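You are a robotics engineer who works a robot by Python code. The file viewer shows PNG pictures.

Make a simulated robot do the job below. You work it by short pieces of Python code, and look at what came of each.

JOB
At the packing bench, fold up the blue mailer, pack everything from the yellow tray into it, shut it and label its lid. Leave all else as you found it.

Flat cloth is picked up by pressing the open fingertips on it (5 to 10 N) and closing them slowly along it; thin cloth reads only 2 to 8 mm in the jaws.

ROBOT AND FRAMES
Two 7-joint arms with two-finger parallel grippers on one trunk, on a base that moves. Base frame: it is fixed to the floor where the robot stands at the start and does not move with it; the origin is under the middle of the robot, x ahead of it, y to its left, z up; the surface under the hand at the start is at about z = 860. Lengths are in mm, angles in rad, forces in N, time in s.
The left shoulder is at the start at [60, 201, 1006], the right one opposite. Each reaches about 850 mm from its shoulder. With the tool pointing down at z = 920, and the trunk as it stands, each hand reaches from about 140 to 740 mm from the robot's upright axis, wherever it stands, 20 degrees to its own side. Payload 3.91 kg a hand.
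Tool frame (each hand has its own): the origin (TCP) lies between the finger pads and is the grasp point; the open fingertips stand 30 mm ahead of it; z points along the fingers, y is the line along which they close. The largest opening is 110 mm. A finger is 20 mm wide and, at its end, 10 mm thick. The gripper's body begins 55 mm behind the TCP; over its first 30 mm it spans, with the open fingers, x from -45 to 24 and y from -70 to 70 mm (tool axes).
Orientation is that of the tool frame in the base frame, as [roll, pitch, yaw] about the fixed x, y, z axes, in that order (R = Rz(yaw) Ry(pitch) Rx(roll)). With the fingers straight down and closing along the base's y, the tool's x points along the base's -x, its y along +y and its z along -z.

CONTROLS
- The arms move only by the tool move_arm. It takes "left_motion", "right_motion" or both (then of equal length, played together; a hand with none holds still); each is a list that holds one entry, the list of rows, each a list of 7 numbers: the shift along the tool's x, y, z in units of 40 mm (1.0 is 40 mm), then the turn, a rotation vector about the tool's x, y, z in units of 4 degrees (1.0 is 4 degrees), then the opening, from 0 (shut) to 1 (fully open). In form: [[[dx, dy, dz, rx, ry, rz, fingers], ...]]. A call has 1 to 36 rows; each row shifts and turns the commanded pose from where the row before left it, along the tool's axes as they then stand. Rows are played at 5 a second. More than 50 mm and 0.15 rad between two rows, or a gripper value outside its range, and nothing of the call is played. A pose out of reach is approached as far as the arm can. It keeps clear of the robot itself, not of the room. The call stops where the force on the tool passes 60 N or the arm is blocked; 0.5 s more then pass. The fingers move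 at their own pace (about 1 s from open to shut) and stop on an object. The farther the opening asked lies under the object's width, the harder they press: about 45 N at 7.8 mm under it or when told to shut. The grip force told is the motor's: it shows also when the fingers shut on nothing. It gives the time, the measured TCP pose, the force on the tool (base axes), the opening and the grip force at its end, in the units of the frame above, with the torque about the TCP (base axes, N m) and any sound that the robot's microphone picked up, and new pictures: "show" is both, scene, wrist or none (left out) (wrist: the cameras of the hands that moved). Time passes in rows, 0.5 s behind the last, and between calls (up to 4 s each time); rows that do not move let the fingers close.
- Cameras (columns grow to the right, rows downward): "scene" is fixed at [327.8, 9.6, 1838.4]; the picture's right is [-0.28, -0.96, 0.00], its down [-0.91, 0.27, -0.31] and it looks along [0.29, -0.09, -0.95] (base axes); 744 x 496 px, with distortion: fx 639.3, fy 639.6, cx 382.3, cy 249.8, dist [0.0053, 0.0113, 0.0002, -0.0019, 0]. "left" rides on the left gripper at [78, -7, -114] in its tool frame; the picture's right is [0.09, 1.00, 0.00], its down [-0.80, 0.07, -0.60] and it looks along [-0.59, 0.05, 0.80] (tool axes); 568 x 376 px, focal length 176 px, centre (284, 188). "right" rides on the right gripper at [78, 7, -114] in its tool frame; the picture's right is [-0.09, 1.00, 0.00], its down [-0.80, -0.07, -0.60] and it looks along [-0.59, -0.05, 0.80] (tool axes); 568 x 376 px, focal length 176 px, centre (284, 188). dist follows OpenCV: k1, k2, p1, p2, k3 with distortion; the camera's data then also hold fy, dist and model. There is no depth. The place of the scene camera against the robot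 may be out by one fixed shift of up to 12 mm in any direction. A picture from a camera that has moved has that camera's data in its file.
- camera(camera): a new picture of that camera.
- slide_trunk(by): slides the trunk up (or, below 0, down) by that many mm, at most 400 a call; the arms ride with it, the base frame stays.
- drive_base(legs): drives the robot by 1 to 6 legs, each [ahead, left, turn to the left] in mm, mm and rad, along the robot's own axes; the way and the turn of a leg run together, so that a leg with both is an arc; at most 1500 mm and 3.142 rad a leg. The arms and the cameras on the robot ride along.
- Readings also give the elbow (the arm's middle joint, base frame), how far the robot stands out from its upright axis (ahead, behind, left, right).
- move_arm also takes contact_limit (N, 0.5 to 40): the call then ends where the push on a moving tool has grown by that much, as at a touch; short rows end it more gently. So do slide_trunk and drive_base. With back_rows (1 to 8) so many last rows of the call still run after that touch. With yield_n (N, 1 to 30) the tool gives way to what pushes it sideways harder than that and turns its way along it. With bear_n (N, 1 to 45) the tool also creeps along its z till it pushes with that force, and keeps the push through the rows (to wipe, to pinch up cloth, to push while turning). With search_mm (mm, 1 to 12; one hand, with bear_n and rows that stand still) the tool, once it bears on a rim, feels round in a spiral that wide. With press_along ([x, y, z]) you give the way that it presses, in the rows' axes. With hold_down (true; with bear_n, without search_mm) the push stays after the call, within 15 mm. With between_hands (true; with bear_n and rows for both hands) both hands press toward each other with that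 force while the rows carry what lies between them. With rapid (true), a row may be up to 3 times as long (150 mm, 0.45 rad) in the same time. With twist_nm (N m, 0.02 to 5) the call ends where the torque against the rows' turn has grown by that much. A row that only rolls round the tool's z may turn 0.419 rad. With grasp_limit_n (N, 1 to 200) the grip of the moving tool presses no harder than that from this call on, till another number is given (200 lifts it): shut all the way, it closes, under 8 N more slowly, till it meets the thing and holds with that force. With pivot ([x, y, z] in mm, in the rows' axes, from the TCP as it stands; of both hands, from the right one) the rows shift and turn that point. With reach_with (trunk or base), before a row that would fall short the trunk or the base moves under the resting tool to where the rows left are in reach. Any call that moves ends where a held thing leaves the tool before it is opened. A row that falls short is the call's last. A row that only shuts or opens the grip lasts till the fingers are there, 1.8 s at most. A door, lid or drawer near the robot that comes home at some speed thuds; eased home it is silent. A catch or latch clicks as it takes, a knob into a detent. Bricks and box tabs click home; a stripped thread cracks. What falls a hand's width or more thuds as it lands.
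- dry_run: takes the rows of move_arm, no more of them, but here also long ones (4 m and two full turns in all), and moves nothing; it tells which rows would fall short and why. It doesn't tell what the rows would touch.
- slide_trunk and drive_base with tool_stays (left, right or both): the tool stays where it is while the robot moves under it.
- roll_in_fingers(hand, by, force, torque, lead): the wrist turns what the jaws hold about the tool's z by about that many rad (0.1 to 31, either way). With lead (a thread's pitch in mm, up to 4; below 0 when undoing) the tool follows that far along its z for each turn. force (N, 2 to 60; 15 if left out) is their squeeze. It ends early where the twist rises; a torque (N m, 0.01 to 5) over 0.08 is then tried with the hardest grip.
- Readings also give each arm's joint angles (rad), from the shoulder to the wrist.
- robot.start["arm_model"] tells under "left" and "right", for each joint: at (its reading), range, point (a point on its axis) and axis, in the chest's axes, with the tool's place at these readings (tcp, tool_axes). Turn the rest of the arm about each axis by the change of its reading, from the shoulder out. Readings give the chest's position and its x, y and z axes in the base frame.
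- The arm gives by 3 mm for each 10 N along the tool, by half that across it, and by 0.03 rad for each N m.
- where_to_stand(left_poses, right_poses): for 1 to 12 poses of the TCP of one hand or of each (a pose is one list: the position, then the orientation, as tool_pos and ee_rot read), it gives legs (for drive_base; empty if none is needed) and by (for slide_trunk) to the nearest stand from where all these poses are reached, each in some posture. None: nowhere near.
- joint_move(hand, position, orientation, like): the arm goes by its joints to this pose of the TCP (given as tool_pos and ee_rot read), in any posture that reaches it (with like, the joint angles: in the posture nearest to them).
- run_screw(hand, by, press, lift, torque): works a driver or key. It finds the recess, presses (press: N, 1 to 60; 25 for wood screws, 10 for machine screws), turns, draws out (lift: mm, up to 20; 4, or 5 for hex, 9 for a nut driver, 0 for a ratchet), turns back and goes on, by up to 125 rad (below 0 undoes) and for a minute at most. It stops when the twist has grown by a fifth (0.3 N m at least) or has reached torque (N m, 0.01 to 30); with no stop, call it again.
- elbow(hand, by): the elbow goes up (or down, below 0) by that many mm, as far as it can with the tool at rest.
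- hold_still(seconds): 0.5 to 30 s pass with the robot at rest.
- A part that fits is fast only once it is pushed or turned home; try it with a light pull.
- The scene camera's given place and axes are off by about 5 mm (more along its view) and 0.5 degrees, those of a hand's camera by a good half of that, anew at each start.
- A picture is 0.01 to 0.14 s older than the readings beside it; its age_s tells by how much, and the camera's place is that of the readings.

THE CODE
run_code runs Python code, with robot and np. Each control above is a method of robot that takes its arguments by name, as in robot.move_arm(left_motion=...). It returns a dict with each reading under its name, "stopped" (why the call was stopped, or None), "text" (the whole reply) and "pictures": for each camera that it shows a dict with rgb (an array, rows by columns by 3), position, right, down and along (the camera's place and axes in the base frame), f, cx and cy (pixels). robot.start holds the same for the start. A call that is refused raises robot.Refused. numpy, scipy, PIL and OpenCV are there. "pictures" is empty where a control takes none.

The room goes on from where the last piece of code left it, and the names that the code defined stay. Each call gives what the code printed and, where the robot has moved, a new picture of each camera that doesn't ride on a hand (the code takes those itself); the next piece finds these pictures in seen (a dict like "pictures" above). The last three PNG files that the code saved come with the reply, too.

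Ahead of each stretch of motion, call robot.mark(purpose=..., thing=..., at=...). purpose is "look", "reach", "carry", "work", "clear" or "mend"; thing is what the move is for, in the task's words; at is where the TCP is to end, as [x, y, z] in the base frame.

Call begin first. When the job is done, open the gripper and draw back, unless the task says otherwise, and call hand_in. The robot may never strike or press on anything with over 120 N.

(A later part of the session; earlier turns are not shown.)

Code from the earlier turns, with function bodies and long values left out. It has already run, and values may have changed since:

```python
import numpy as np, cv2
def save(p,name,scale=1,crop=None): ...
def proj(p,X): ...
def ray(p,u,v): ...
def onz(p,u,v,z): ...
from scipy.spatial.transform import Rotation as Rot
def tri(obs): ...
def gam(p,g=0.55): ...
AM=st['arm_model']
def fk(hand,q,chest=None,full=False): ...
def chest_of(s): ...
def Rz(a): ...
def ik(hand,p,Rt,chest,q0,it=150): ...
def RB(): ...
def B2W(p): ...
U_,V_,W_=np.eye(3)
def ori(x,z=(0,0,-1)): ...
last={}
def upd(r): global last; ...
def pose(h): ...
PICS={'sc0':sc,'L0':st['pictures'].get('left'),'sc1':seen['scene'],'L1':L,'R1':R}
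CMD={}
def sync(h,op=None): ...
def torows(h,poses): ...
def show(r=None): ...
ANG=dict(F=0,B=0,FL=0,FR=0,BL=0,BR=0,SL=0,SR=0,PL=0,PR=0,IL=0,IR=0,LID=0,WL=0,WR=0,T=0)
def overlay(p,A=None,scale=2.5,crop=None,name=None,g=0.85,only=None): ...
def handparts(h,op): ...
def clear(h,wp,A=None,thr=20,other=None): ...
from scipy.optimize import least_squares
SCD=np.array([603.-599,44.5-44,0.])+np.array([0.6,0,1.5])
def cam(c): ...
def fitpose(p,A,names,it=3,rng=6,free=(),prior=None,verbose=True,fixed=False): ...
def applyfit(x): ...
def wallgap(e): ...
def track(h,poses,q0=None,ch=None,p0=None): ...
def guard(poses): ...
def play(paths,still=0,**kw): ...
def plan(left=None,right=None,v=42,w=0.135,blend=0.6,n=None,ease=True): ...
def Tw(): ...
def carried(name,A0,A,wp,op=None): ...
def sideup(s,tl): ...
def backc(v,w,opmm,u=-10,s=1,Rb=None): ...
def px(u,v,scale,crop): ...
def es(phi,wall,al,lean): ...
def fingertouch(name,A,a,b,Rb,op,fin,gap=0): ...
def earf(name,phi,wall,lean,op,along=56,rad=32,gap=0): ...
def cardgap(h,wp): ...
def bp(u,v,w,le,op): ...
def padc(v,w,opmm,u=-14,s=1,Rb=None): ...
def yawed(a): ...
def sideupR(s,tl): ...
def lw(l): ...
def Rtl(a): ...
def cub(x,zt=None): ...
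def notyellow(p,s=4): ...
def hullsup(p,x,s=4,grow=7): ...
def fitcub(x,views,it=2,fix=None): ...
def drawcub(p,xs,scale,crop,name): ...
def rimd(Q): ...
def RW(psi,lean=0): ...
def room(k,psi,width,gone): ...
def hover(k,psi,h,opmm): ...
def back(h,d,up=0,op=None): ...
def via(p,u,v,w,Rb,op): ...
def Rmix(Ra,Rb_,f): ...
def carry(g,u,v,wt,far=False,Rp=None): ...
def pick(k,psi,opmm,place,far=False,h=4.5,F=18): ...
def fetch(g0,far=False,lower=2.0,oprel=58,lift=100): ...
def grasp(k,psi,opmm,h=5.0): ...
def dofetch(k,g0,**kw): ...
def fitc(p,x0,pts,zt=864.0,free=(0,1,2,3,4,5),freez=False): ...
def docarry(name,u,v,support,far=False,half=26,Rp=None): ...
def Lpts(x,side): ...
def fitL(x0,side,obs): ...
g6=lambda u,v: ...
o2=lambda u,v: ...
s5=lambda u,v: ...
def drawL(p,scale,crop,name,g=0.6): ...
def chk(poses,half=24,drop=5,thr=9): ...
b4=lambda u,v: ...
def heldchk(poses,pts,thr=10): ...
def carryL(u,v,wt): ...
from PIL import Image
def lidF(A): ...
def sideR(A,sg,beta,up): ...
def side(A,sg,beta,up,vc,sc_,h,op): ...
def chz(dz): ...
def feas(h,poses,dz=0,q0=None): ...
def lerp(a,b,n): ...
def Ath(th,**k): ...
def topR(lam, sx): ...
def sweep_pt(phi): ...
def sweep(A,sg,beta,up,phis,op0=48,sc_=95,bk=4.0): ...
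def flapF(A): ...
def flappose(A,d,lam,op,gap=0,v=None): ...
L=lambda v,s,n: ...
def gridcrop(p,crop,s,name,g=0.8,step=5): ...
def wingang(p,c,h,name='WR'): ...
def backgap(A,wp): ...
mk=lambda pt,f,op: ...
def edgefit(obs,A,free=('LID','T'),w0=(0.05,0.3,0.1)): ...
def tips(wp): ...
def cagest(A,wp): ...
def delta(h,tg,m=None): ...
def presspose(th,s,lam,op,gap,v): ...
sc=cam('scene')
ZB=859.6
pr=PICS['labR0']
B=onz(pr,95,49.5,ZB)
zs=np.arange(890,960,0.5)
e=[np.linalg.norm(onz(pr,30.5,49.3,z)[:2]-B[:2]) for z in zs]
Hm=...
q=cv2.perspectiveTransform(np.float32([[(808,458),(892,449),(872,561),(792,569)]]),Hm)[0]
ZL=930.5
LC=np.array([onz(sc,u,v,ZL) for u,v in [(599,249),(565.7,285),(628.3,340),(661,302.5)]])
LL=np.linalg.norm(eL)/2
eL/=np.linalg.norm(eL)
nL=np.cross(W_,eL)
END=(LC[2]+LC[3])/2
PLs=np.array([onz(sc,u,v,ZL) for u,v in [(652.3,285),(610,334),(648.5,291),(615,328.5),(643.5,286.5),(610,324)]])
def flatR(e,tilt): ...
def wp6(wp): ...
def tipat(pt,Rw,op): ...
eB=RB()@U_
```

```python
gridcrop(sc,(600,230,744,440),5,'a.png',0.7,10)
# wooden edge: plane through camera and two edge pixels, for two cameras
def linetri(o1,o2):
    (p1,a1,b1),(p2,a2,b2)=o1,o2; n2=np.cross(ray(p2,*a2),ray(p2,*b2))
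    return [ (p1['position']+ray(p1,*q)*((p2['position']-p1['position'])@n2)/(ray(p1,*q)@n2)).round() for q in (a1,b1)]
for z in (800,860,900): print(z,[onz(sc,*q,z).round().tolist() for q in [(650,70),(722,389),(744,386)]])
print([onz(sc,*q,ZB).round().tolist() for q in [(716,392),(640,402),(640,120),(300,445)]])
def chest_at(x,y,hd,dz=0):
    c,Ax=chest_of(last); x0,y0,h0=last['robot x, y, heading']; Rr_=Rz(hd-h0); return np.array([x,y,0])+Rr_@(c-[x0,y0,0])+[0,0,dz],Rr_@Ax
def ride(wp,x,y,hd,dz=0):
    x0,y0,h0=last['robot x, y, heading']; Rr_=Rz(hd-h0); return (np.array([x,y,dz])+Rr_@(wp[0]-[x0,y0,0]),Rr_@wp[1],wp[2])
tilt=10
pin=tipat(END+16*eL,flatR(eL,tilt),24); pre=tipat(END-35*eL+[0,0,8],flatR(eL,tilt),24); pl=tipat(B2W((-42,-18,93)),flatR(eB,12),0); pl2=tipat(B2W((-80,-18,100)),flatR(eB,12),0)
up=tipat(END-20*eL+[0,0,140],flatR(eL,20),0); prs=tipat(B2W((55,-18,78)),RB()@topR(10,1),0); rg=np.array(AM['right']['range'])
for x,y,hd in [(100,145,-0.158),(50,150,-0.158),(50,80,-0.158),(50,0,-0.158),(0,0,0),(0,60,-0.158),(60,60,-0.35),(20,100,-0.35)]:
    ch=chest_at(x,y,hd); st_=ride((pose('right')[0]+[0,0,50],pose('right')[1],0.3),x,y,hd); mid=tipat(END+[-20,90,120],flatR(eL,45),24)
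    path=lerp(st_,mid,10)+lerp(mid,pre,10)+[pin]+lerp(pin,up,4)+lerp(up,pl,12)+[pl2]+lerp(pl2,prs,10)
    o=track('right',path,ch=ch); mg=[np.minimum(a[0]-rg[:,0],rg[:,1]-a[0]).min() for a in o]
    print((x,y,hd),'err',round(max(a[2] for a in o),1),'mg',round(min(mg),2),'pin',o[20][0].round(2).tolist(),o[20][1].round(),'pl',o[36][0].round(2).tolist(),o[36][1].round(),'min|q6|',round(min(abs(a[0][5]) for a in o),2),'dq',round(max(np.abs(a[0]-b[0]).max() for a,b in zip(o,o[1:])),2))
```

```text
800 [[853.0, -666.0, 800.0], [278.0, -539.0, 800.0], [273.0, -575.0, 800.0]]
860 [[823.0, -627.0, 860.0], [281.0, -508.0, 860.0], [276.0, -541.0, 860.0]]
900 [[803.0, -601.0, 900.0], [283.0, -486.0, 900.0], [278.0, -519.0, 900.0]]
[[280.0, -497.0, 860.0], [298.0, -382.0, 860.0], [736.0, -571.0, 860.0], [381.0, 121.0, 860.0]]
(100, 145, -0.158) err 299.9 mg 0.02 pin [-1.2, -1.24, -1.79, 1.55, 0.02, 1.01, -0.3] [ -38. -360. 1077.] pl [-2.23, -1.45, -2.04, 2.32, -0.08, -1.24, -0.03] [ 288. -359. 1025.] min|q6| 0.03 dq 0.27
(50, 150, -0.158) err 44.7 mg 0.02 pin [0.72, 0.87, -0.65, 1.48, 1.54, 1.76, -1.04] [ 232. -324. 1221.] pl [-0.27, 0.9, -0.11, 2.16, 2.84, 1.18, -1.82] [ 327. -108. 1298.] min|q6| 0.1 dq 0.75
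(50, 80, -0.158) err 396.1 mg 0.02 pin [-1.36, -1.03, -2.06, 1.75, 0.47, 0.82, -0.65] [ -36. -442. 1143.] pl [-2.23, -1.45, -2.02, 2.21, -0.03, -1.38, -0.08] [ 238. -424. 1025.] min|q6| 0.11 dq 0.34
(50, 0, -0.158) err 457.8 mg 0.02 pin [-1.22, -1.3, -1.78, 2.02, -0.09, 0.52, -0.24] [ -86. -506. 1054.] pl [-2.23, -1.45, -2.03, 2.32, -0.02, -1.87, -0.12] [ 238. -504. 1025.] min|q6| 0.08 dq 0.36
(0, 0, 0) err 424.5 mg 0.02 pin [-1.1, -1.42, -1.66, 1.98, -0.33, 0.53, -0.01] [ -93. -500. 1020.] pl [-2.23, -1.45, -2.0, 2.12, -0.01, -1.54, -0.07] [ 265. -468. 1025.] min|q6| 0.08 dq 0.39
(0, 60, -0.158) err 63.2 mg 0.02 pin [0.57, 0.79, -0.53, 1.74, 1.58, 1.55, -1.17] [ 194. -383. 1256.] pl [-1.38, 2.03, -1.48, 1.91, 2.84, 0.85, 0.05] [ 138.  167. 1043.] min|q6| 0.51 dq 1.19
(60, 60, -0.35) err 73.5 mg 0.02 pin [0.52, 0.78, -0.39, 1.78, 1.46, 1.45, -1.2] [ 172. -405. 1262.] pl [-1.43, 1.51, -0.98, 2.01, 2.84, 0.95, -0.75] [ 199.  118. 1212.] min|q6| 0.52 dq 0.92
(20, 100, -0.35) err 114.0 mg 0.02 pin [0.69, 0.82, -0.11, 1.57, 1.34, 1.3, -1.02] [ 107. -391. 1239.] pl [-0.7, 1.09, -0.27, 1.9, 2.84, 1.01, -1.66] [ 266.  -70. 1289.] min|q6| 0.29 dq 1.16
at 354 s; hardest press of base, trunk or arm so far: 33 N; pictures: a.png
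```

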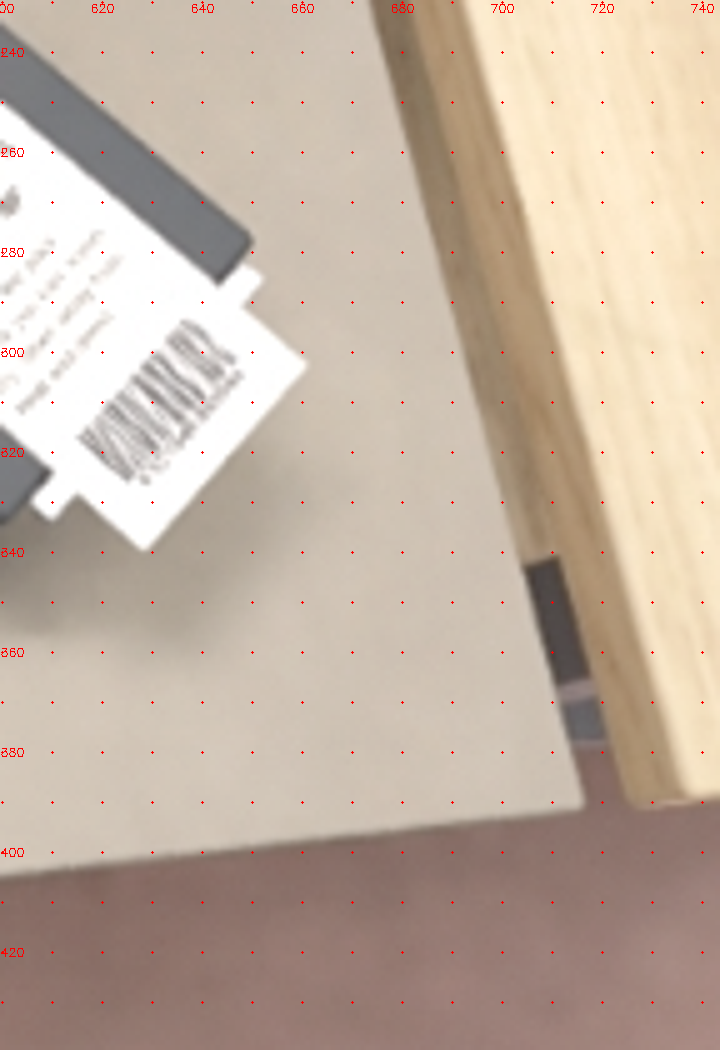

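```python
EDGE=END+24*eL; tilt=25; Rp_=flatR(eL,tilt)
pin=tipat(EDGE-7*Rp_[:,2],Rp_,36); pre=tipat(EDGE-55*Rp_[:,2],Rp_,36)
up=tipat(END-10*eL+[0,0,110],flatR(eL,25),0); pl0=tipat(B2W((-42,-18,190)),flatR(eB,25),0); pl=tipat(B2W((-42,-18,91)),flatR(eB,22),0); pl2=tipat(B2W((-80,-18,108)),flatR(eB,22),0.3)
def mgn(q): return np.minimum(q-rg[:,0],rg[:,1]-q).min()
for (x,y,hd,dz) in [(0,0,-0.158,0),(0,0,-0.158,60),(-30,-40,-0.158,0),(40,0,-0.158,0),(40,40,-0.158,0),(40,0,-0.158,60),(0,0,-0.158,-70)]:
    ch=chest_at(x,y,hd,dz); st_=ride((pose('right')[0]+[0,0,50],pose('right')[1],0.3),x,y,hd,dz)
    q0=track('right',[(pose('right')[0]+[0,0,50],pose('right')[1],0.3)])[0][0]
    for name,mids in (('direct',[tipat(END+[-10,110,130],flatR(eL,45),36)]),('inplane',[tipat(st_[0]+[20,-20,30],flatR(Rz(0.15)@U_,22),36),tipat(END+[-20,90,110],flatR(Rz(0.3)@U_,22),36)])):
        path=[];a=st_
        for b in mids+[pre]: path+=lerp(a,b,9); a=b
        k=len(path); path+=[pin]+lerp(pin,up,4)+lerp(up,pl0,12)+lerp(pl0,pl,3)+[pl2]
        o=track('right',path,q0=q0,ch=ch)
        print((x,y,hd,dz),name,'err',round(max(a[2] for a in o),1),'mg',round(min(mgn(a[0]) for a in o),2),'pin',o[k][0].round(1).tolist(),o[k][1].round(),'pl',o[-2][0].round(1).tolist(),o[-2][1].round(),'dq',round(max(np.abs(a[0]-b[0]).max() for a,b in zip(o,o[1:])),2))
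```

```text
(0, 0, -0.158, 0) direct err 0.1 mg 0.02 pin [0.2, 0.6, -0.7, 2.0, 1.6, 1.3, -1.1] [ 194. -378. 1317.] pl [-1.4, 1.7, -1.3, 1.8, 2.8, 0.6, -0.1] [ 130.  102. 1154.] dq 0.29
(0, 0, -0.158, 0) inplane err 0.2 mg 0.04 pin [-0.0, 0.9, -1.1, 2.0, -1.4, -1.6, 2.0] [ 270. -320. 1284.] pl [-1.4, 1.5, -1.1, 1.8, -0.2, -0.5, 2.7] [ 145.   82. 1198.] dq 0.34
(0, 0, -0.158, 60) direct err 3.9 mg 0.02 pin [0.7, 0.7, -0.2, 1.9, 1.5, 1.0, -1.3] [ 158. -453. 1332.] pl [-1.5, 2.0, -1.4, 1.7, 2.8, 0.6, 0.3] [ 116.  113. 1095.] dq 0.53
(0, 0, -0.158, 60) inplane err 0.2 mg 0.02 pin [0.0, 1.1, -1.2, 1.9, -1.2, -1.7, 2.0] [ 322. -313. 1266.] pl [-1.3, 1.7, -1.1, 1.7, 0.1, -0.6, 2.6] [ 162.   88. 1218.] dq 0.34
(-30, -40, -0.158, 0) direct err 0.1 mg 0.02 pin [0.3, 0.6, -0.4, 2.0, 1.6, 1.0, -1.2] [ 144. -428. 1323.] pl [-1.4, 1.7, -1.2, 1.6, 2.8, 0.4, -0.1] [ 116.   54. 1163.] dq 0.31
(-30, -40, -0.158, 0) inplane err 0.2 mg 0.06 pin [-0.2, 0.9, -1.2, 2.0, -1.3, -1.5, 2.1] [ 256. -316. 1283.] pl [-1.4, 1.6, -1.2, 1.6, -0.3, -0.4, 2.9] [ 119.   50. 1172.] dq 0.34
(40, 0, -0.158, 0) direct err 367.1 mg 0.02 pin [-1.3, -0.9, -1.9, 2.1, 0.1, 0.4, -0.2] [ -44. -513. 1176.] pl [-2.2, -1.4, -1.9, 2.3, 0.3, -1.9, -0.1] [ 228. -504. 1025.] dq 0.46
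(40, 0, -0.158, 0) inplane err 8.9 mg 0.02 pin [0.1, 0.8, -1.1, 2.1, -1.5, -1.6, 1.9] [ 282. -346. 1300.] pl [-1.4, 1.5, -1.1, 1.9, -0.0, -0.6, 2.6] [ 162.   78. 1223.] dq 0.34
(40, 40, -0.158, 0) direct err 292.5 mg 0.02 pin [-1.4, -0.8, -2.0, 1.9, 0.4, 0.6, -0.4] [ -23. -468. 1209.] pl [-2.2, -1.4, -1.9, 2.2, 0.3, -1.6, -0.1] [ 228. -464. 1025.] dq 0.37
(40, 40, -0.158, 0) inplane err 4.5 mg 0.02 pin [0.2, 0.8, -1.1, 1.9, -1.5, -1.6, 2.0] [ 283. -325. 1286.] pl [-1.3, 1.4, -1.1, 2.0, -0.1, -0.7, 2.5] [ 187.  100. 1239.] dq 0.34
(40, 0, -0.158, 60) direct err 6.3 mg 0.02 pin [0.5, 0.7, -0.6, 2.0, 1.6, 1.3, -1.4] [ 242. -421. 1335.] pl [-1.6, 2.0, -1.4, 1.9, 2.8, 0.7, 0.3] [ 118.  121. 1095.] dq 0.47
(40, 0, -0.158, 60) inplane err 16.1 mg 0.02 pin [0.1, 1.1, -1.2, 2.0, -1.3, -1.8, 1.9] [ 351. -336. 1271.] pl [-1.4, 1.6, -1.0, 1.9, 0.1, -0.6, 2.5] [ 176.   95. 1231.] dq 0.34
(0, 0, -0.158, -70) direct err 398.3 mg 0.02 pin [-1.5, -0.6, -1.9, 2.0, 0.5, 0.5, -0.3] [ -36. -486. 1190.] pl [-2.2, -1.4, -1.7, 2.2, 0.4, -1.8, -0.1] [ 188. -504.  955.] dq 0.42
(0, 0, -0.158, -70) inplane err 394.0 mg 0.02 pin [-1.6, -0.5, -2.2, 2.0, -2.3, -0.6, 2.6] [  -5. -460. 1231.] pl [-2.2, -1.4, -1.7, 2.2, -2.7, 1.8, 3.0] [ 188. -504.  955.] dq 0.44
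at 354 s; hardest press of base, trunk or arm so far: 33 N; pictures: none, as the robot has not moved
```

```python
for (x,y,hd,dz) in [(50,0,-0.158,0),(50,0,-0.158,60),(20,-40,-0.158,60),(50,60,-0.158,60)]:
    ch=chest_at(x,y,hd,dz)
    for qs in ([0.2,0.7,-0.9,2,-1.4,-1.5,2],[0.6,0.7,-0.2,2,-1.6,-1.0,1.8],[1.0,0.8,0.4,2,-1.9,-0.6,1.8],[1.3,1.1,0.9,2,-2.2,-0.4,1.8]):
        q,ep,er,pts=ik('right',pre[0],pre[1],ch,qs,300)
        path=[pin]+lerp(pin,up,4)+lerp(up,pl0,12)+lerp(pl0,pl,3)+[pl2]
        o=track('right',path,q0=q,ch=ch)
        print((x,y,dz),'err',round(max(ep,max(a[2] for a in o)),1),'mg',round(min(mgn(a[0]) for a in o),2),'pre',q.round(1).tolist(),pts[3].round(),'pl',o[-2][0].round(1).tolist(),o[-2][1].round(),'q6',round(max(a[0][5] for a in o),2),'dq',round(max(np.abs(a[0]-b[0]).max() for a,b in zip(o,o[1:])),2))
print(last['text'] if 'text' in last else '')
```

```text
(50, 0, 0) err 0.1 mg 0.26 pre [0.2, 0.6, -1.1, 2.1, -1.7, -1.5, 1.9] [ 243. -372. 1323.] pl [-1.3, 1.3, -0.8, 1.9, 0.2, -0.6, 2.1] [ 201.   29. 1280.] q6 -0.28 dq 0.27
(50, 0, 0) err 0.2 mg 0.26 pre [0.7, 0.4, -0.4, 2.1, -1.9, -1.2, 2.0] [ 140. -412. 1340.] pl [-0.7, 1.0, -0.1, 1.9, 0.5, -0.9, 1.1] [ 308. -145. 1314.] q6 -0.46 dq 0.44
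(50, 0, 0) err 0.1 mg 0.26 pre [1.3, 0.4, 0.3, 2.1, -2.1, -1.0, 2.1] [  77. -434. 1329.] pl [-0.4, 1.0, 0.3, 1.9, 0.5, -1.0, 0.8] [ 344. -213. 1283.] q6 -0.41 dq 0.54
(50, 0, 0) err 0.2 mg 0.26 pre [1.7, 0.5, 0.8, 2.1, -2.3, -0.8, 2.3] [  20. -454. 1303.] pl [-0.3, 1.0, 0.4, 1.9, 0.5, -1.1, 0.8] [ 353. -231. 1270.] q6 -0.35 dq 0.54
(50, 0, 60) err 0.1 mg 0.23 pre [0.3, 0.8, -1.0, 2.0, -1.6, -1.6, 1.8] [ 281. -400. 1327.] pl [-1.2, 1.3, -0.7, 1.9, 0.4, -0.8, 1.9] [ 247.   23. 1311.] q6 -0.46 dq 0.23
(50, 0, 60) err 0.0 mg 0.23 pre [0.8, 0.6, -0.3, 2.0, -1.8, -1.2, 1.8] [ 170. -450. 1356.] pl [-0.6, 1.1, -0.0, 1.9, 0.4, -1.0, 1.2] [ 346. -135. 1327.] q6 -0.7 dq 0.32
(50, 0, 60) err 0.1 mg 0.23 pre [1.3, 0.6, 0.3, 2.0, -2.0, -0.9, 1.9] [  84. -479. 1342.] pl [-0.3, 1.2, 0.3, 1.9, 0.4, -1.1, 0.9] [ 379. -211. 1289.] q6 -0.56 dq 0.41
(50, 0, 60) err 0.2 mg 0.23 pre [1.6, 0.7, 0.7, 2.0, -2.3, -0.7, 2.1] [  19. -494. 1309.] pl [-0.2, 1.2, 0.4, 1.9, 0.4, -1.2, 0.8] [ 387. -235. 1270.] q6 -0.36 dq 0.54
(20, -40, 60) err 0.1 mg 0.27 pre [0.2, 0.8, -0.9, 2.1, -1.5, -1.5, 1.8] [ 261. -416. 1339.] pl [-1.2, 1.4, -0.7, 1.7, 0.4, -0.6, 1.9] [ 209.    2. 1291.] q6 -0.34 dq 0.22
(20, -40, 60) err 0.2 mg 0.27 pre [0.7, 0.6, -0.3, 2.1, -1.7, -1.1, 1.8] [ 153. -481. 1360.] pl [-0.7, 1.2, -0.1, 1.7, 0.6, -0.9, 1.1] [ 310. -139. 1317.] q6 -0.65 dq 0.31
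(20, -40, 60) err 0.1 mg 0.27 pre [1.2, 0.6, 0.4, 2.1, -1.9, -0.8, 1.9] [  64. -522. 1337.] pl [-0.4, 1.2, 0.3, 1.7, 0.5, -1.0, 0.8] [ 349. -213. 1284.] q6 -0.52 dq 0.4
(20, -40, 60) err 0.2 mg 0.27 pre [1.6, 0.7, 0.8, 2.1, -2.2, -0.5, 2.1] [  -3. -545. 1293.] pl [-0.3, 1.3, 0.4, 1.7, 0.5, -1.1, 0.8] [ 358. -234. 1268.] q6 -0.24 dq 0.61
(50, 60, 60) err 0.0 mg 0.3 pre [0.4, 0.8, -1.0, 1.8, -1.6, -1.7, 1.9] [ 276. -363. 1309.] pl [-1.0, 1.3, -0.7, 2.0, 0.2, -0.9, 1.9] [ 281.   45. 1322.] q6 -0.56 dq 0.21
(50, 60, 60) err 0.3 mg 0.3 pre [0.8, 0.6, -0.3, 1.8, -1.9, -1.3, 2.0] [ 170. -403. 1341.] pl [-0.5, 1.1, -0.1, 2.0, 0.3, -1.0, 1.2] [ 350. -119. 1333.] q6 -0.67 dq 0.31
(50, 60, 60) err 0.1 mg 0.3 pre [1.3, 0.6, 0.2, 1.8, -2.1, -1.0, 2.1] [  90. -426. 1331.] pl [-0.2, 1.1, 0.3, 2.0, 0.3, -1.1, 0.9] [ 370. -194. 1300.] q6 -0.54 dq 0.39
(50, 60, 60) err 0.1 mg 0.3 pre [1.6, 0.7, 0.6, 1.8, -2.4, -0.9, 2.3] [  31. -439. 1306.] pl [-0.1, 1.1, 0.4, 2.0, 0.3, -1.1, 0.8] [ 375. -221. 1281.] q6 -0.36 dq 0.53
clock: 353.8
left_tool_pos: [578.6, 232.5, 1029.9]
left_ee_rot: [-2.13, -0.564, -2.109]
left_ft_force: [0.4, 0.1, -0.7]
left_moment: [0.0, -0.02, -0.01]
left_grip_width: 48.1
left_grasp_force: 0.1
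left_joint angles: [0.302, 0.07, -0.024, 2.513, 1.773, 0.641, -0.552]
left_elbow: [308.2, 436.5, 1392.4]
right_tool_pos: [565.6, 13.7, 958.7]
right_ee_rot: [2.949, -0.001, 1.732]
right_ft_force: [-0.5, -1.1, 5.3]
right_moment: [0.03, -0.11, -0.01]
right_grip_width: 49.0
right_grasp_force: 0.1
right_joint angles: [-0.78, 0.555, -0.375, 2.028, -0.269, 0.567, 1.901]
right_elbow: [330.0, -77.5, 1387.7]
right joints allow a turn about the tool's z of: [2.269, -5.585]
trunk travel left (down, up): [-519.0, 71.0]
robot x, y, heading: [175.0, 133.0, -0.158]
stands out: [453.0, 287.0, 393.0, 299.0]
chest position: [177.9, 130.7, 1075.2]
chest axes: [[0.9868, -0.1618, -0.0009], [0.1618, 0.9868, -0.0004], [0.0009, 0.0003, 1.0]]
hardest press of base, trunk or arm so far: 33 N
stops so far: 3, the hardest at 74 N
at 354 s; hardest press of base, trunk or arm so far: 33 N; pictures: none, as the robot has not moved
```

```python
p,Rt,o=CMD['right']
robot.mark(purpose='work',thing="mailer's lid",at=(p-[0,0,3.6]).round().tolist())
r=play({'right':[(p-[0,0,1.2*k],Rt,o) for k in (1,2,3)]},contact_limit=7)
mR=(*pose('right'),last['right_grip_width']/110); print([t.round(1) for t in tips(mR)]); Lc0=cam('left')
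robot.mark(purpose='clear',thing="mailer's lid",at=(p+[0,0,52]).round().tolist())
r=upd(robot.slide_trunk(by=55)); show(r); sync('left'); sync('right')
Lc=cam('left'); Rc=cam('right'); sc=cam('scene')
save(gam(Lc0,0.7),'k.png',4,(200,0,450,230)); save(gam(Lc,0.7),'l.png',4,(230,20,480,250)); save(gam(Rc,0.8),'r.png',2)
```

```text
left tip [-19.9 183.9 156.5] z [ 0.468 -0.761 -0.45 ] x [-0.54 -0.65  0.53] F [-0.1  0.3  0.3] M [-0.   -0.01 -0.01] w 48.1 g 0.1 err [-2.   0.8 -0.9] q [ 0.3   0.07 -0.02  2.51  1.77  0.64 -0.55]
right tip [-75.7  -7.   69.4] z [ 0.201 -0.001 -0.98 ] x [-0.  1. -0.] F [-1.1 -0.9  3.4] M [-0.02 -0.12 -0.04] w 49.0 g 0.1 err [-1.2 -0.9  3.8] q [-0.79  0.55 -0.38  2.04 -0.27  0.55  1.91]
t 355.3 stopped: stopped in row 3 (right hand): the force on the tool changed by as much as was asked; the commanded pose now lies on the row's line, as far along as the tool got ["right joints allow a turn about the tool's z of: [2.269, -5.585]", 'hardest press of base, trunk or arm so far: 33 N', 'stops so far: 3, the hardest at 74 N', "stopped in row 3 (right hand): the force on the tool changed by as much as was asked; the commanded pose now lies on the row's line, as far along as the tool got"]
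[array([-105.6,   -7.1,   68.4]), array([-47.8,  -6.9,  80.2])]
left tip [-18.1 185.6 211.5] z [ 0.468 -0.761 -0.45 ] x [-0.54 -0.65  0.53] F [ 0.7 -0.7 -0.2] M [ 0.01 -0.02 -0.01] w 48.1 g 0.2 err [-0.2  2.6 54.1] q [ 0.3   0.07 -0.02  2.52  1.77  0.64 -0.55]
right tip [-75.2  -5.4 123.7] z [ 0.193  0.003 -0.981] x [-0.  1.  0.] F [-0.2  0.   0. ] M [-0.03  0.    0.01] w 49.0 g 0.2 err [ 0.7  1.5 54.3] q [-0.78  0.56 -0.38  2.03 -0.26  0.56  1.9 ]
t 356.5 stopped: None ['hardest press of base, trunk or arm so far: 33 N', 'stops so far: 3, the hardest at 74 N']
at 357 s; hardest press of base, trunk or arm so far: 33 N; pictures: scene, k.png, l.png, r.png
```

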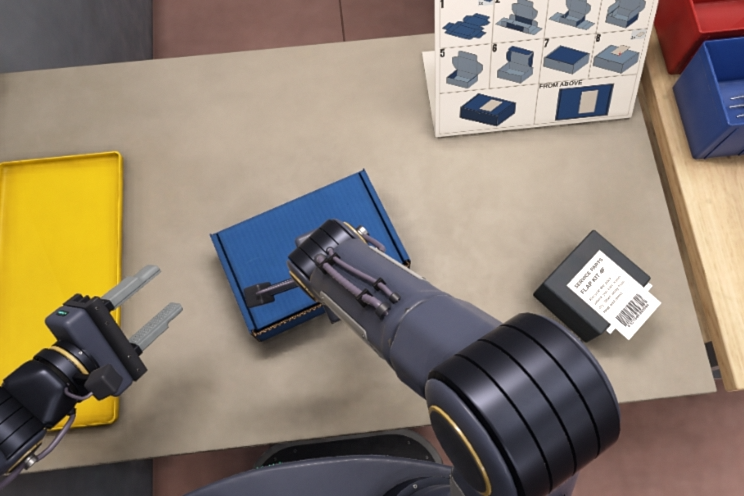

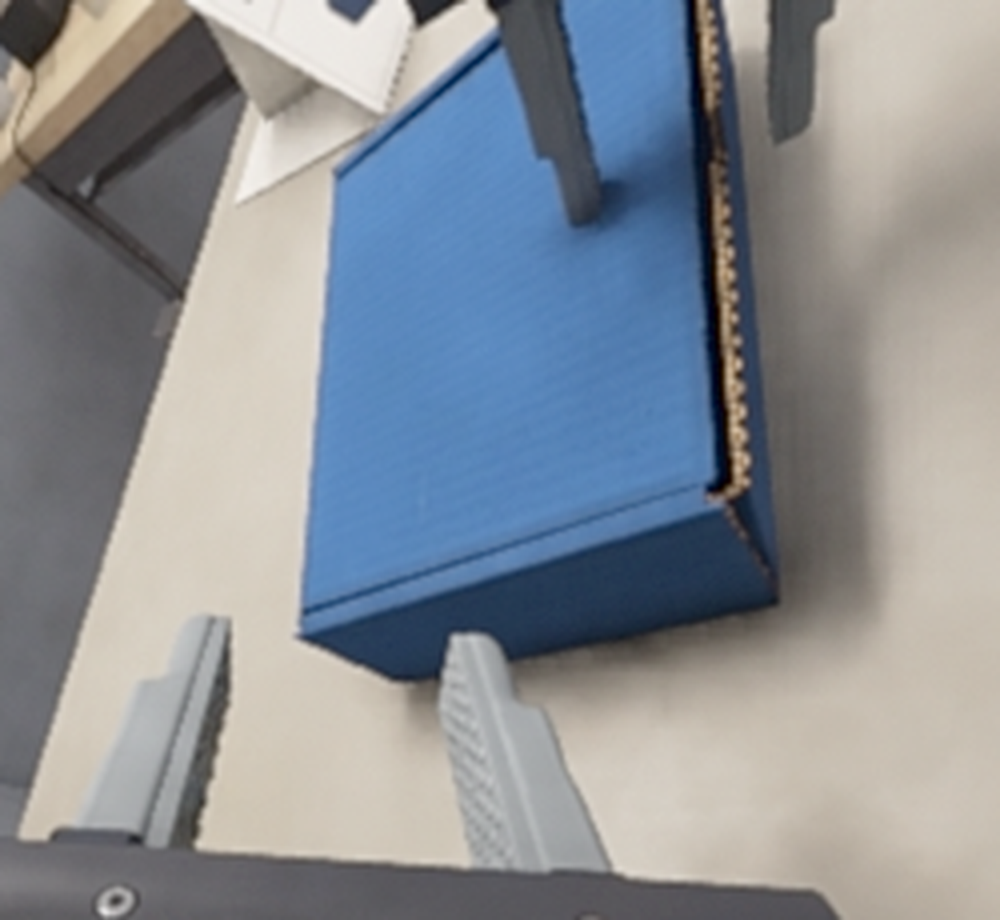

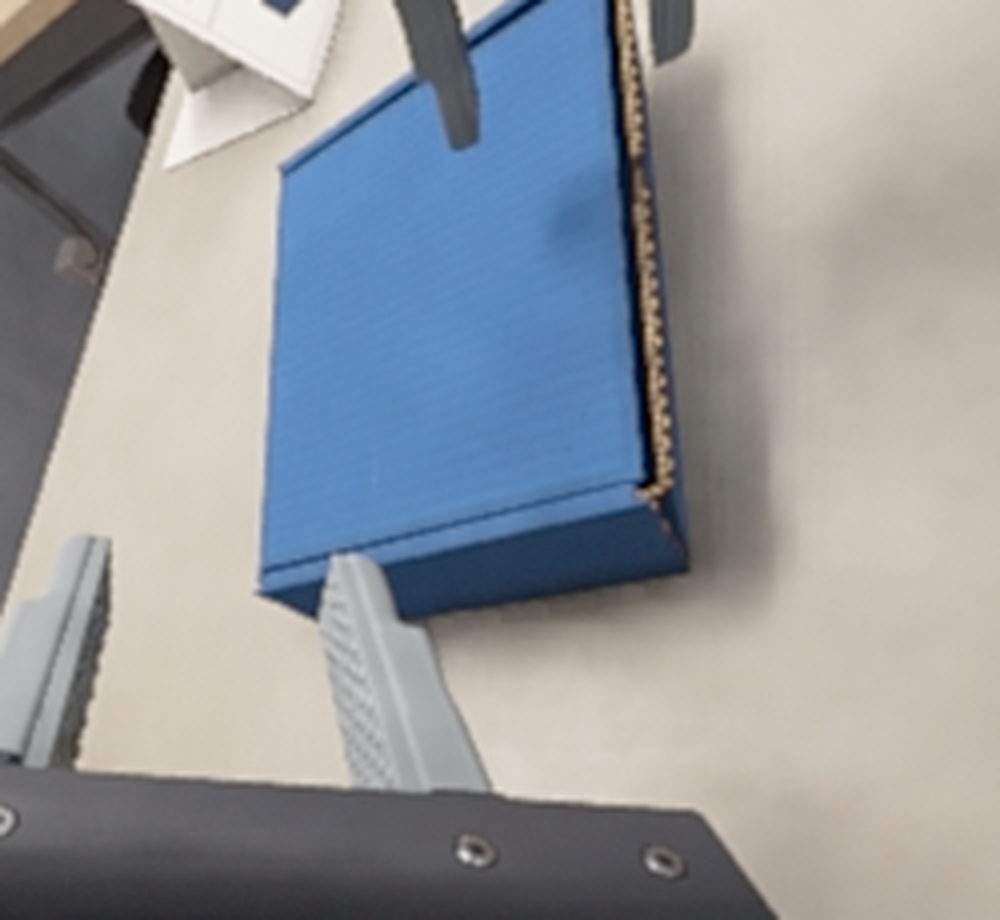

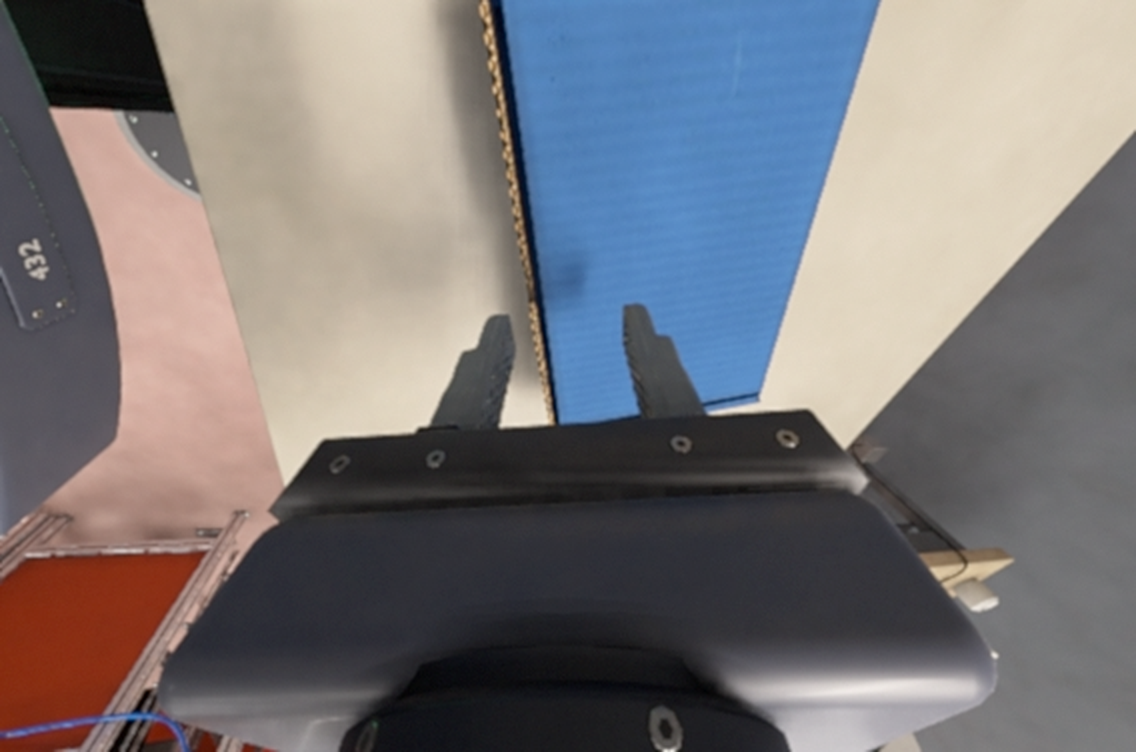

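```python
robot.mark(purpose='reach',thing='label',at=(pose('right')[0]+[-125,-93,0]).round().tolist())
r=upd(robot.drive_base(legs=[[-109,-111,0]],tool_stays='left')); show(r); sync('left'); sync('right')
print(last['robot x, y, heading'],'wall',wallgap(np.array(last['left_elbow'])))
sc=cam('scene'); ANG.update(Ath(-1)); ANG.update(T=90,F=86,WL=95,WR=90)
xs=fitpose(sc,ANG,['F','SL','SR','floor','B'],free=('F',))
overlay(sc,ANG,4,(195,155,425,355),'a.png',only=['LID','F','SL','SR','B'])
ch=chest_of(last); pre=tipat(EDGE-70*Rp_[:,2],Rp_,49)
for qs in ([0.5,0.7,-0.7,1.9,-1.7,-1.5,1.9],[0.8,0.6,-0.3,1.9,-1.85,-1.3,1.9]):
    q1,ep,er,pts=ik('right',pre[0],pre[1],ch,qs,300); q0=np.array(last['right_joint angles']); print(q1.round(2),ep,pts[3].round())
    for f in np.linspace(0,1,9):
        p,Rt=fk('right',q0+(q1-q0)*f,ch); X=p+np.vstack(list(handparts('right',0.45).values()))@Rt.T
        D=X-EDGE; De=np.stack([D@eL,D@nL,D[:,2]],-1); dd=np.linalg.norm(np.maximum(np.maximum([-24,-60,-70]-De,De-[125,60,0]),0),axis=1).min()
        print('  ',(p+30*Rt[:,2]).round(),Rt[:,2].round(2),'low',round(X[:,2].min()-ZB),'disp',round(dd),'box',min(clear('right',(p,Rt,0.45),ANG,300).items(),key=lambda kv:kv[1] if 'bench' not in kv[0] else 999))
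```

```text
left tip [-19.5 185.6 211.6] z [ 0.468 -0.761 -0.45 ] x [-0.54 -0.65  0.53] F [-0.1  0.4  0.5] M [ 0.   -0.04 -0.01] w 48.1 g 0.0 err [-1.4  0.   0.1] q [ 0.41  0.31 -0.13  2.01  1.34  0.81 -0.16]
right tip [-212.7  -76.2  122.4] z [ 0.191  0.003 -0.982] x [-0.  1.  0.] F [-0.  -0.3  0.1] M [ 0.02 -0.03 -0.01] w 49.0 g 0.0 err [-137.4  -70.8   -1.3] q [-0.78  0.56 -0.38  2.03 -0.26  0.56  1.9 ]
t 360.3 stopped: None ['hardest press of base, trunk or arm so far: 33 N', 'stops so far: 3, the hardest at 74 N']
[53.5, 41.8, -0.164] wall 228.959
fit 177 pts du,dv,dth [-0.35 -0.25 -0.01] {'F': np.float64(82.8)} med 0.3
[ 0.55  0.69 -0.76  1.89 -1.76 -1.5   1.89] 0.019350723495819476 [ 226. -391. 1336.]
   [445. -75. 985.] [ 0.19  0.03 -0.98] low 119 disp 212 box ('f+/F', 108)
   [ 513. -145.  978.] [ 0.4   0.01 -0.92] low 104 disp 128 box ('f+/F', 71)
   [ 557. -217.  976.] [ 0.56 -0.02 -0.83] low 96 disp 61 box ('f+/SR', 112)
   [ 576. -284.  974.] [ 0.68 -0.02 -0.74] low 90 disp 39 box ('f+/SR', 173)
   [ 572. -340.  971.] [ 0.76  0.02 -0.66] low 84 disp 16 box ('cam/F', 223)
   [ 546. -382.  965.] [ 0.8   0.09 -0.59] low 76 disp 5 box ('f+/SR', 264)
   [ 501. -410.  958.] [ 0.82  0.2  -0.54] low 68 disp 0 box ('f+/SR', 297)
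   [ 440. -423.  954.] [ 0.81  0.32 -0.49] low 64 disp 0 box ('f+/bench', 115)
   [ 369. -425.  960.] [ 0.79  0.44 -0.42] low 69 disp 50 box ('f+/bench', 123)
[ 0.84  0.58 -0.37  1.89 -1.91 -1.29  1.95] 0.019218134220000196 [ 163. -412. 1348.]
   [445. -75. 985.] [ 0.19  0.03 -0.98] low 119 disp 212 box ('f+/F', 108)
   [ 509. -141.  978.] [ 0.38  0.02 -0.92] low 105 disp 132 box ('f+/F', 72)
   [ 551. -210.  975.] [ 0.53  0.01 -0.85] low 97 disp 65 box ('f+/SR', 106)
   [ 570. -275.  973.] [ 0.65  0.02 -0.76] low 90 disp 38 box ('f+/SR', 164)
   [ 567. -330.  970.] [ 0.73  0.06 -0.68] low 84 disp 16 box ('f+/SR', 216)
   [ 544. -374.  965.] [ 0.79  0.12 -0.61] low 77 disp 6 box ('f+/SR', 258)
   [ 500. -405.  960.] [ 0.81  0.22 -0.55] low 70 disp 0 box ('f+/SR', 294)
   [ 441. -421.  957.] [ 0.81  0.32 -0.49] low 66 disp 0 box ('f+/bench', 118)
   [ 369. -425.  960.] [ 0.79  0.44 -0.42] low 69 disp 50 box ('f+/bench', 123)
at 360 s; hardest press of base, trunk or arm so far: 33 N; pictures: scene, a.png
```

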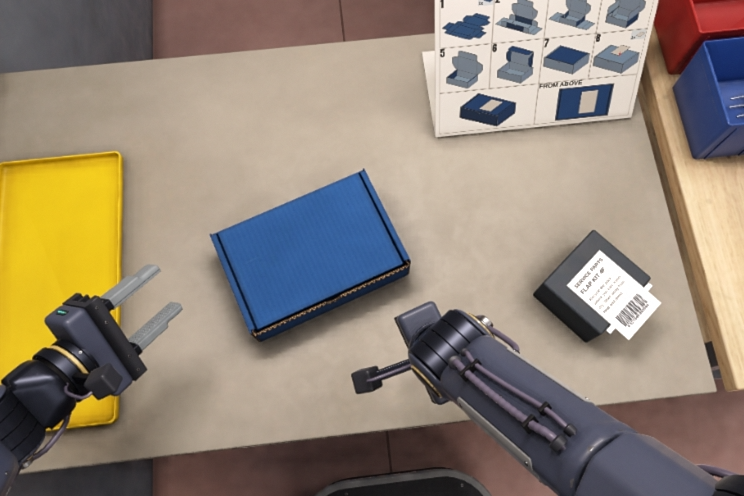

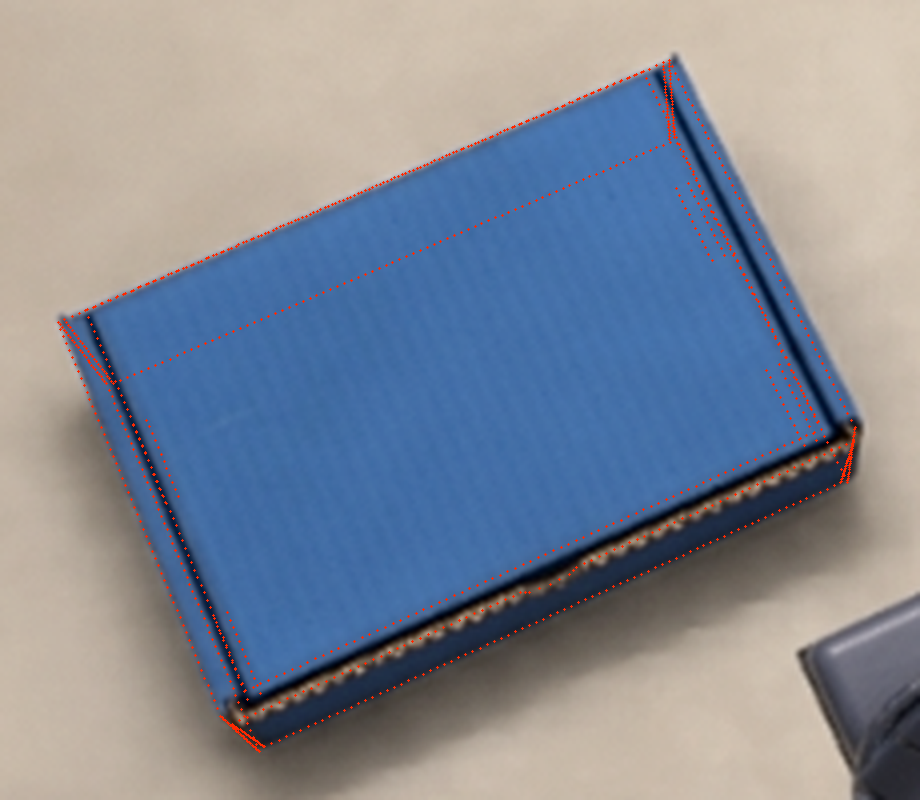

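```python
applyfit(xs[:3]*0.5); ANG.update(F=85)
def dispgap(wp):
    X=wp[0]+np.vstack(list(handparts('right',wp[2]).values()))@wp[1].T; D=X-EDGE; De=np.stack([D@eL,D@nL,D[:,2]],-1)
    return round(np.linalg.norm(np.maximum(np.maximum([0,-62,-70]-De,De-[125,62,0]),0),axis=1).min())
q0=np.array(last['right_joint angles'])
for tp,yaw,tl in [((385,-395,1025),22,28),((400,-340,1030),12,30),((420,-280,1020),5,30),((380,-410,1010),26,28)]:
    mid=tipat(tp,flatR(Rz(np.radians(yaw))@U_,tl),49)
    qe=ik('right',pre[0],pre[1],ch,[0.65,0.65,-0.6,1.9,-1.8,-1.42,1.9],300)[0]
    q1=track('right',lerp(pre,mid,6),q0=qe,ch=ch)[-1][0]
    J=[(*fk('right',q0+(q1-q0)*f,ch),0.45) for f in np.linspace(0,1,17)]; T_=np.array([j[0]+30*j[1][:,2] for j in J])
    print(tp,q1.round(2).tolist(),'disp',min(dispgap(j) for j in J),'len',round(np.linalg.norm(np.diff(T_,axis=0),axis=1).sum()),'xmax',round(T_[:,0].max()),'then',min(dispgap(j) for j in lerp(mid,pre,8)),'card',min(cardgap('right',j) for j in J))
```

```text
(385, -395, 1025) [0.45, 0.34, -0.67, 2.09, -1.81, -1.18, 2.08] disp 50 len 472 xmax 550 then 71 card 296
(400, -340, 1030) [0.28, 0.18, -0.6, 2.36, -1.51, -0.85, 1.98] disp 42 len 351 xmax 504 then 55 card 338
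(420, -280, 1020) [0.11, 0.22, -0.47, 2.55, -0.87, -0.77, 1.6] disp 57 len 244 xmax 473 then 35 card 368
(380, -410, 1010) [0.51, 0.43, -0.67, 2.0, -1.85, -1.28, 2.06] disp 45 len 508 xmax 565 then 73 card 282
at 360 s; hardest press of base, trunk or arm so far: 33 N; pictures: none, as the robot has not moved
```

```python
mid=tipat((392,-365,1032),flatR(Rz(np.radians(17))@U_,29),49)
q1=track('right',lerp(pre,mid,6),q0=qe,ch=ch)[-1][0]
J=[(*fk('right',q0+(q1-q0)*f,ch),0.45) for f in np.linspace(0,1,17)]; print(q1.round(2),min(dispgap(j) for j in J))
pre=tipat(EDGE-52*Rp_[:,2],Rp_,36)
robot.mark(purpose='reach',thing='label',at=pre[0].round().tolist())
w6=wp6(mid); r=upd(robot.joint_move(hand='right',position=w6[:3],orientation=w6[3:],like=q1.round(3).tolist())); sync('right'); show(r)
assert not r['stopped'] and last['right_joint angles'][5]<0
Rr=plan(right=[tipat(EDGE-68*Rp_[:,2]+[0,0,22],Rp_,36),pre],v=36,blend=0.5)['right']; print([dispgap(j) for j in Rr])
d=robot.dry_run(right_motion=[torows('right',Rr)]); print(d['text']); assert 'every row' in d['text']
r=play({'right':Rr}); Rc=cam('right'); sc=cam('scene'); save(gam(Rc,1.0),'r.png',2); print(last['right_elbow'])
```

```text
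[ 0.36  0.23 -0.64  2.24 -1.7  -1.01  2.06] 47
left tip [-18.3 183.8 211.3] z [ 0.468 -0.76  -0.45 ] x [-0.54 -0.65  0.53] F [ 0.2 -0.3  0. ] M [0.   0.   0.01] w 48.1 g 0.1 err [ 1.1 -2.  -0.3] q [ 0.41  0.31 -0.13  2.01  1.34  0.81 -0.16]
right tip [-310.9 -353.3  172.7] z [ 0.866  0.123 -0.484] x [-0.14  0.99  0.  ] F [-0.9  0.9 -0.2] M [0.01 0.02 0.01] w 49.0 g 0.1 err [0. 0. 0.] q [ 0.33  0.23 -0.68  2.25 -1.7  -1.01  2.06]
t 362.9 stopped: None ['hardest press of base, trunk or arm so far: 33 N', 'stops so far: 3, the hardest at 74 N']
[72, 70, 71, 62, 55]
every row is in reach
left tip [-18.4 183.5 211.5] z [ 0.469 -0.76  -0.45 ] x [-0.54 -0.65  0.53] F [-0.3  0.7  0. ] M [0.02 0.02 0.01] w 48.1 g 0.1 err [ 1.  -2.3 -0.1] q [ 0.41  0.31 -0.13  2.01  1.34  0.81 -0.16]
right tip [-329.8 -404.3   93.4] z [ 0.852  0.308 -0.423] x [-0.34  0.94  0.  ] F [-0.1 -0.1 -0.8] M [ 0.01 -0.   -0.03] w 36.0 g 0.0 err [-1.1 -0.5  0.5] q [ 0.64  0.65 -0.6   1.9  -1.79 -1.38  1.9 ]
t 364.6 stopped: None ["right joints allow a turn about the tool's z of: [1.047, -4.887]", 'hardest press of base, trunk or arm so far: 33 N', 'stops so far: 3, the hardest at 74 N']
[207.9, -400.9, 1341.1]
at 365 s; hardest press of base, trunk or arm so far: 33 N; pictures: scene, r.png
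```

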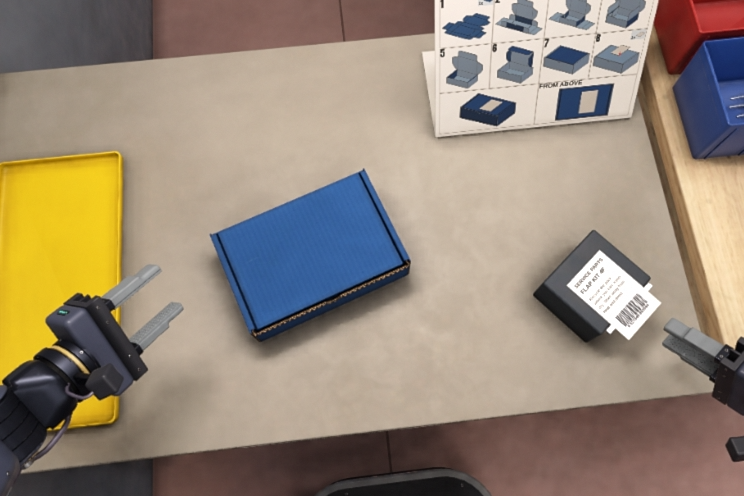

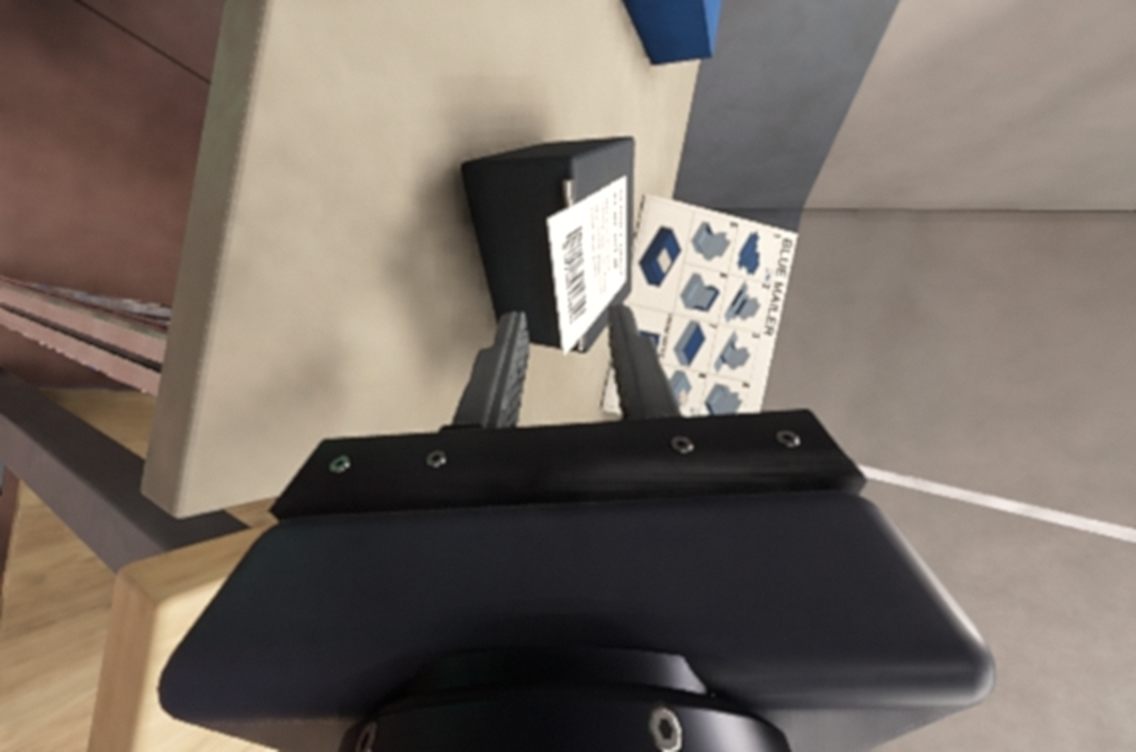

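```python
PICS['labR1']=Rc
im=gridcrop(Rc,(250,60,335,190),8,None,0.9,5)
for X in list(LC)+list(PLs[:2]):
    u,v=proj(Rc,X)[0]; cv2.circle(im,(int((u-250+.5)*8),int((v-60+.5)*8)),4,(0,255,0),1); print(round(u,1),round(v,1))
Image.fromarray(im).save('r.png')
```

```text
309.4 142.3
309.2 89.2
269.9 111.0
278.6 179.0
287.9 176.6
279.8 92.3
at 365 s; hardest press of base, trunk or arm so far: 33 N; pictures: r.png
```

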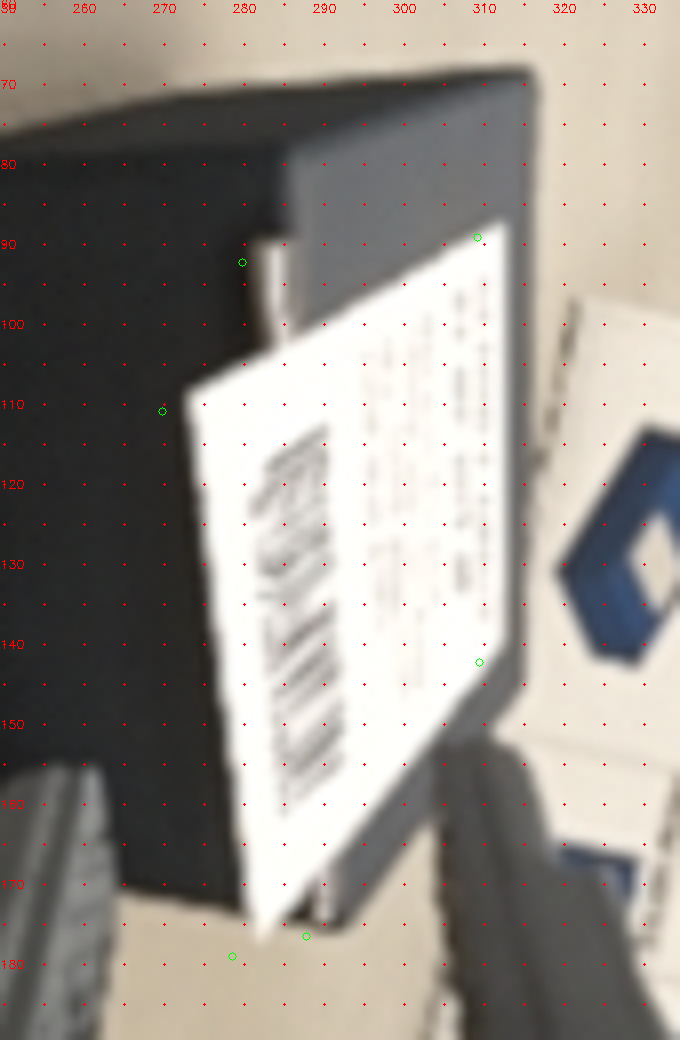

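```python
scp=[(599,249),(565.7,285),(628.3,340),(661,302.5)]; rp=[(313.2,140),(313,87),(272.7,108.7),(281.3,177.5)]
TC=[]
for a,b in zip(scp,rp):
    X,res=tri([(sc,*a),(Rc,*b)]); TC.append(X); print(X.round(1),res)
TC=np.array(TC); print(np.linalg.norm(TC-np.roll(TC,1,0),axis=1).round(1))
p,Rt=pose('right')
for y in (-18,18): print(y,proj(Rc,[p+Rt@np.array([10,y,30]),p+Rt@np.array([-10,y,30])]).round(1))
# pose of the 77.6 x 115.7 label from the hand camera alone, kept level
def f(x):
    e=Rz(x[3])@U_; n=np.cross(W_,e); c=np.array(x[:3]); X=[c+115.7*e-38.8*n,c+115.7*e+38.8*n,c+38.8*n,c-38.8*n]; return (proj(Rc,X)-rp).ravel()
s=least_squares(f,[*END,0.5]); print(s.x[:3].round(1),np.degrees(s.x[3]),s.fun.round(1),END.round(1))
```

```text
[ 522.2 -380.1  937.1] [array([-0.3,  0.3]), array([0.1, 0.3])]
[ 484.8 -313.4  936. ] [array([-0.1,  0.1]), array([0. , 0.1])]
[ 384.5 -370.2  933.7] [array([-0.2,  0.2]), array([0.2, 0.4])]
[ 421.9 -437.   934.1] [array([-0.2,  0.1]), array([0.1, 0.3])]
[115.3  76.6 115.3  76.6]
-18 [[263.3 154.3]
 [266.5 173.3]]
18 [[303.6 151. ]
 [304.  170.5]]
[ 402.9 -403.6  934.7] 29.617446570692053 [-1.2  0.3 -0.9 -0.5  0.8 -0.3  0.6  0.6] [ 403.6 -405.6  930.5]
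at 365 s; hardest press of base, trunk or arm so far: 33 N; pictures: none, as the robot has not moved
```

```python
END=np.array([403.1,-403.6,934.1]); eL=Rz(np.radians(29.3))@U_; nL=np.cross(W_,eL); EDGE=END+24*eL+[0,0,0.3]; Rp_=flatR(eL,25)
pin=tipat(EDGE-7.5*Rp_[:,2],Rp_,36); pin=delta('right',pin)
Rr=plan(right=[pin],v=16)['right']; Rr=Rr+[(pin[0],pin[1],0.0)]; print(len(Rr))
robot.mark(purpose='reach',thing='label',at=pin[0].round().tolist())
r=play({'right':Rr},grasp_limit_n=200); Rc=cam('right'); sc=cam('scene'); save(gam(Rc,0.9),'r.png',5,(200,40,400,220)); save(gam(sc,0.8),'a.png',5,(520,215,720,380))
```

```text
6
left tip [-20.2 184.  212.4] z [ 0.468 -0.76  -0.45 ] x [-0.54 -0.65  0.53] F [-0.2 -0.1 -0.8] M [-0.02 -0.01  0.02] w 48.1 g 0.0 err [-0.8 -1.8  0.8] q [ 0.41  0.31 -0.13  2.01  1.34  0.81 -0.16]
right tip [-288.7 -388.3   85.2] z [ 0.859  0.323 -0.397] x [-0.35  0.94  0.  ] F [ 0.3  0.6 16.2] M [ 0.42 -0.68  0.12] w 0.0 g 44.7 err [ 1.1 -1.2  7. ] q [ 0.58  0.7  -0.54  1.9  -1.7  -1.33  1.88]
t 366.9 stopped: None ["right joints allow a turn about the tool's z of: [1.047, -4.887]", 'hardest press of base, trunk or arm so far: 33 N', 'stops so far: 3, the hardest at 74 N']
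at 367 s; hardest press of base, trunk or arm so far: 33 N; pictures: scene, r.png, a.png
```

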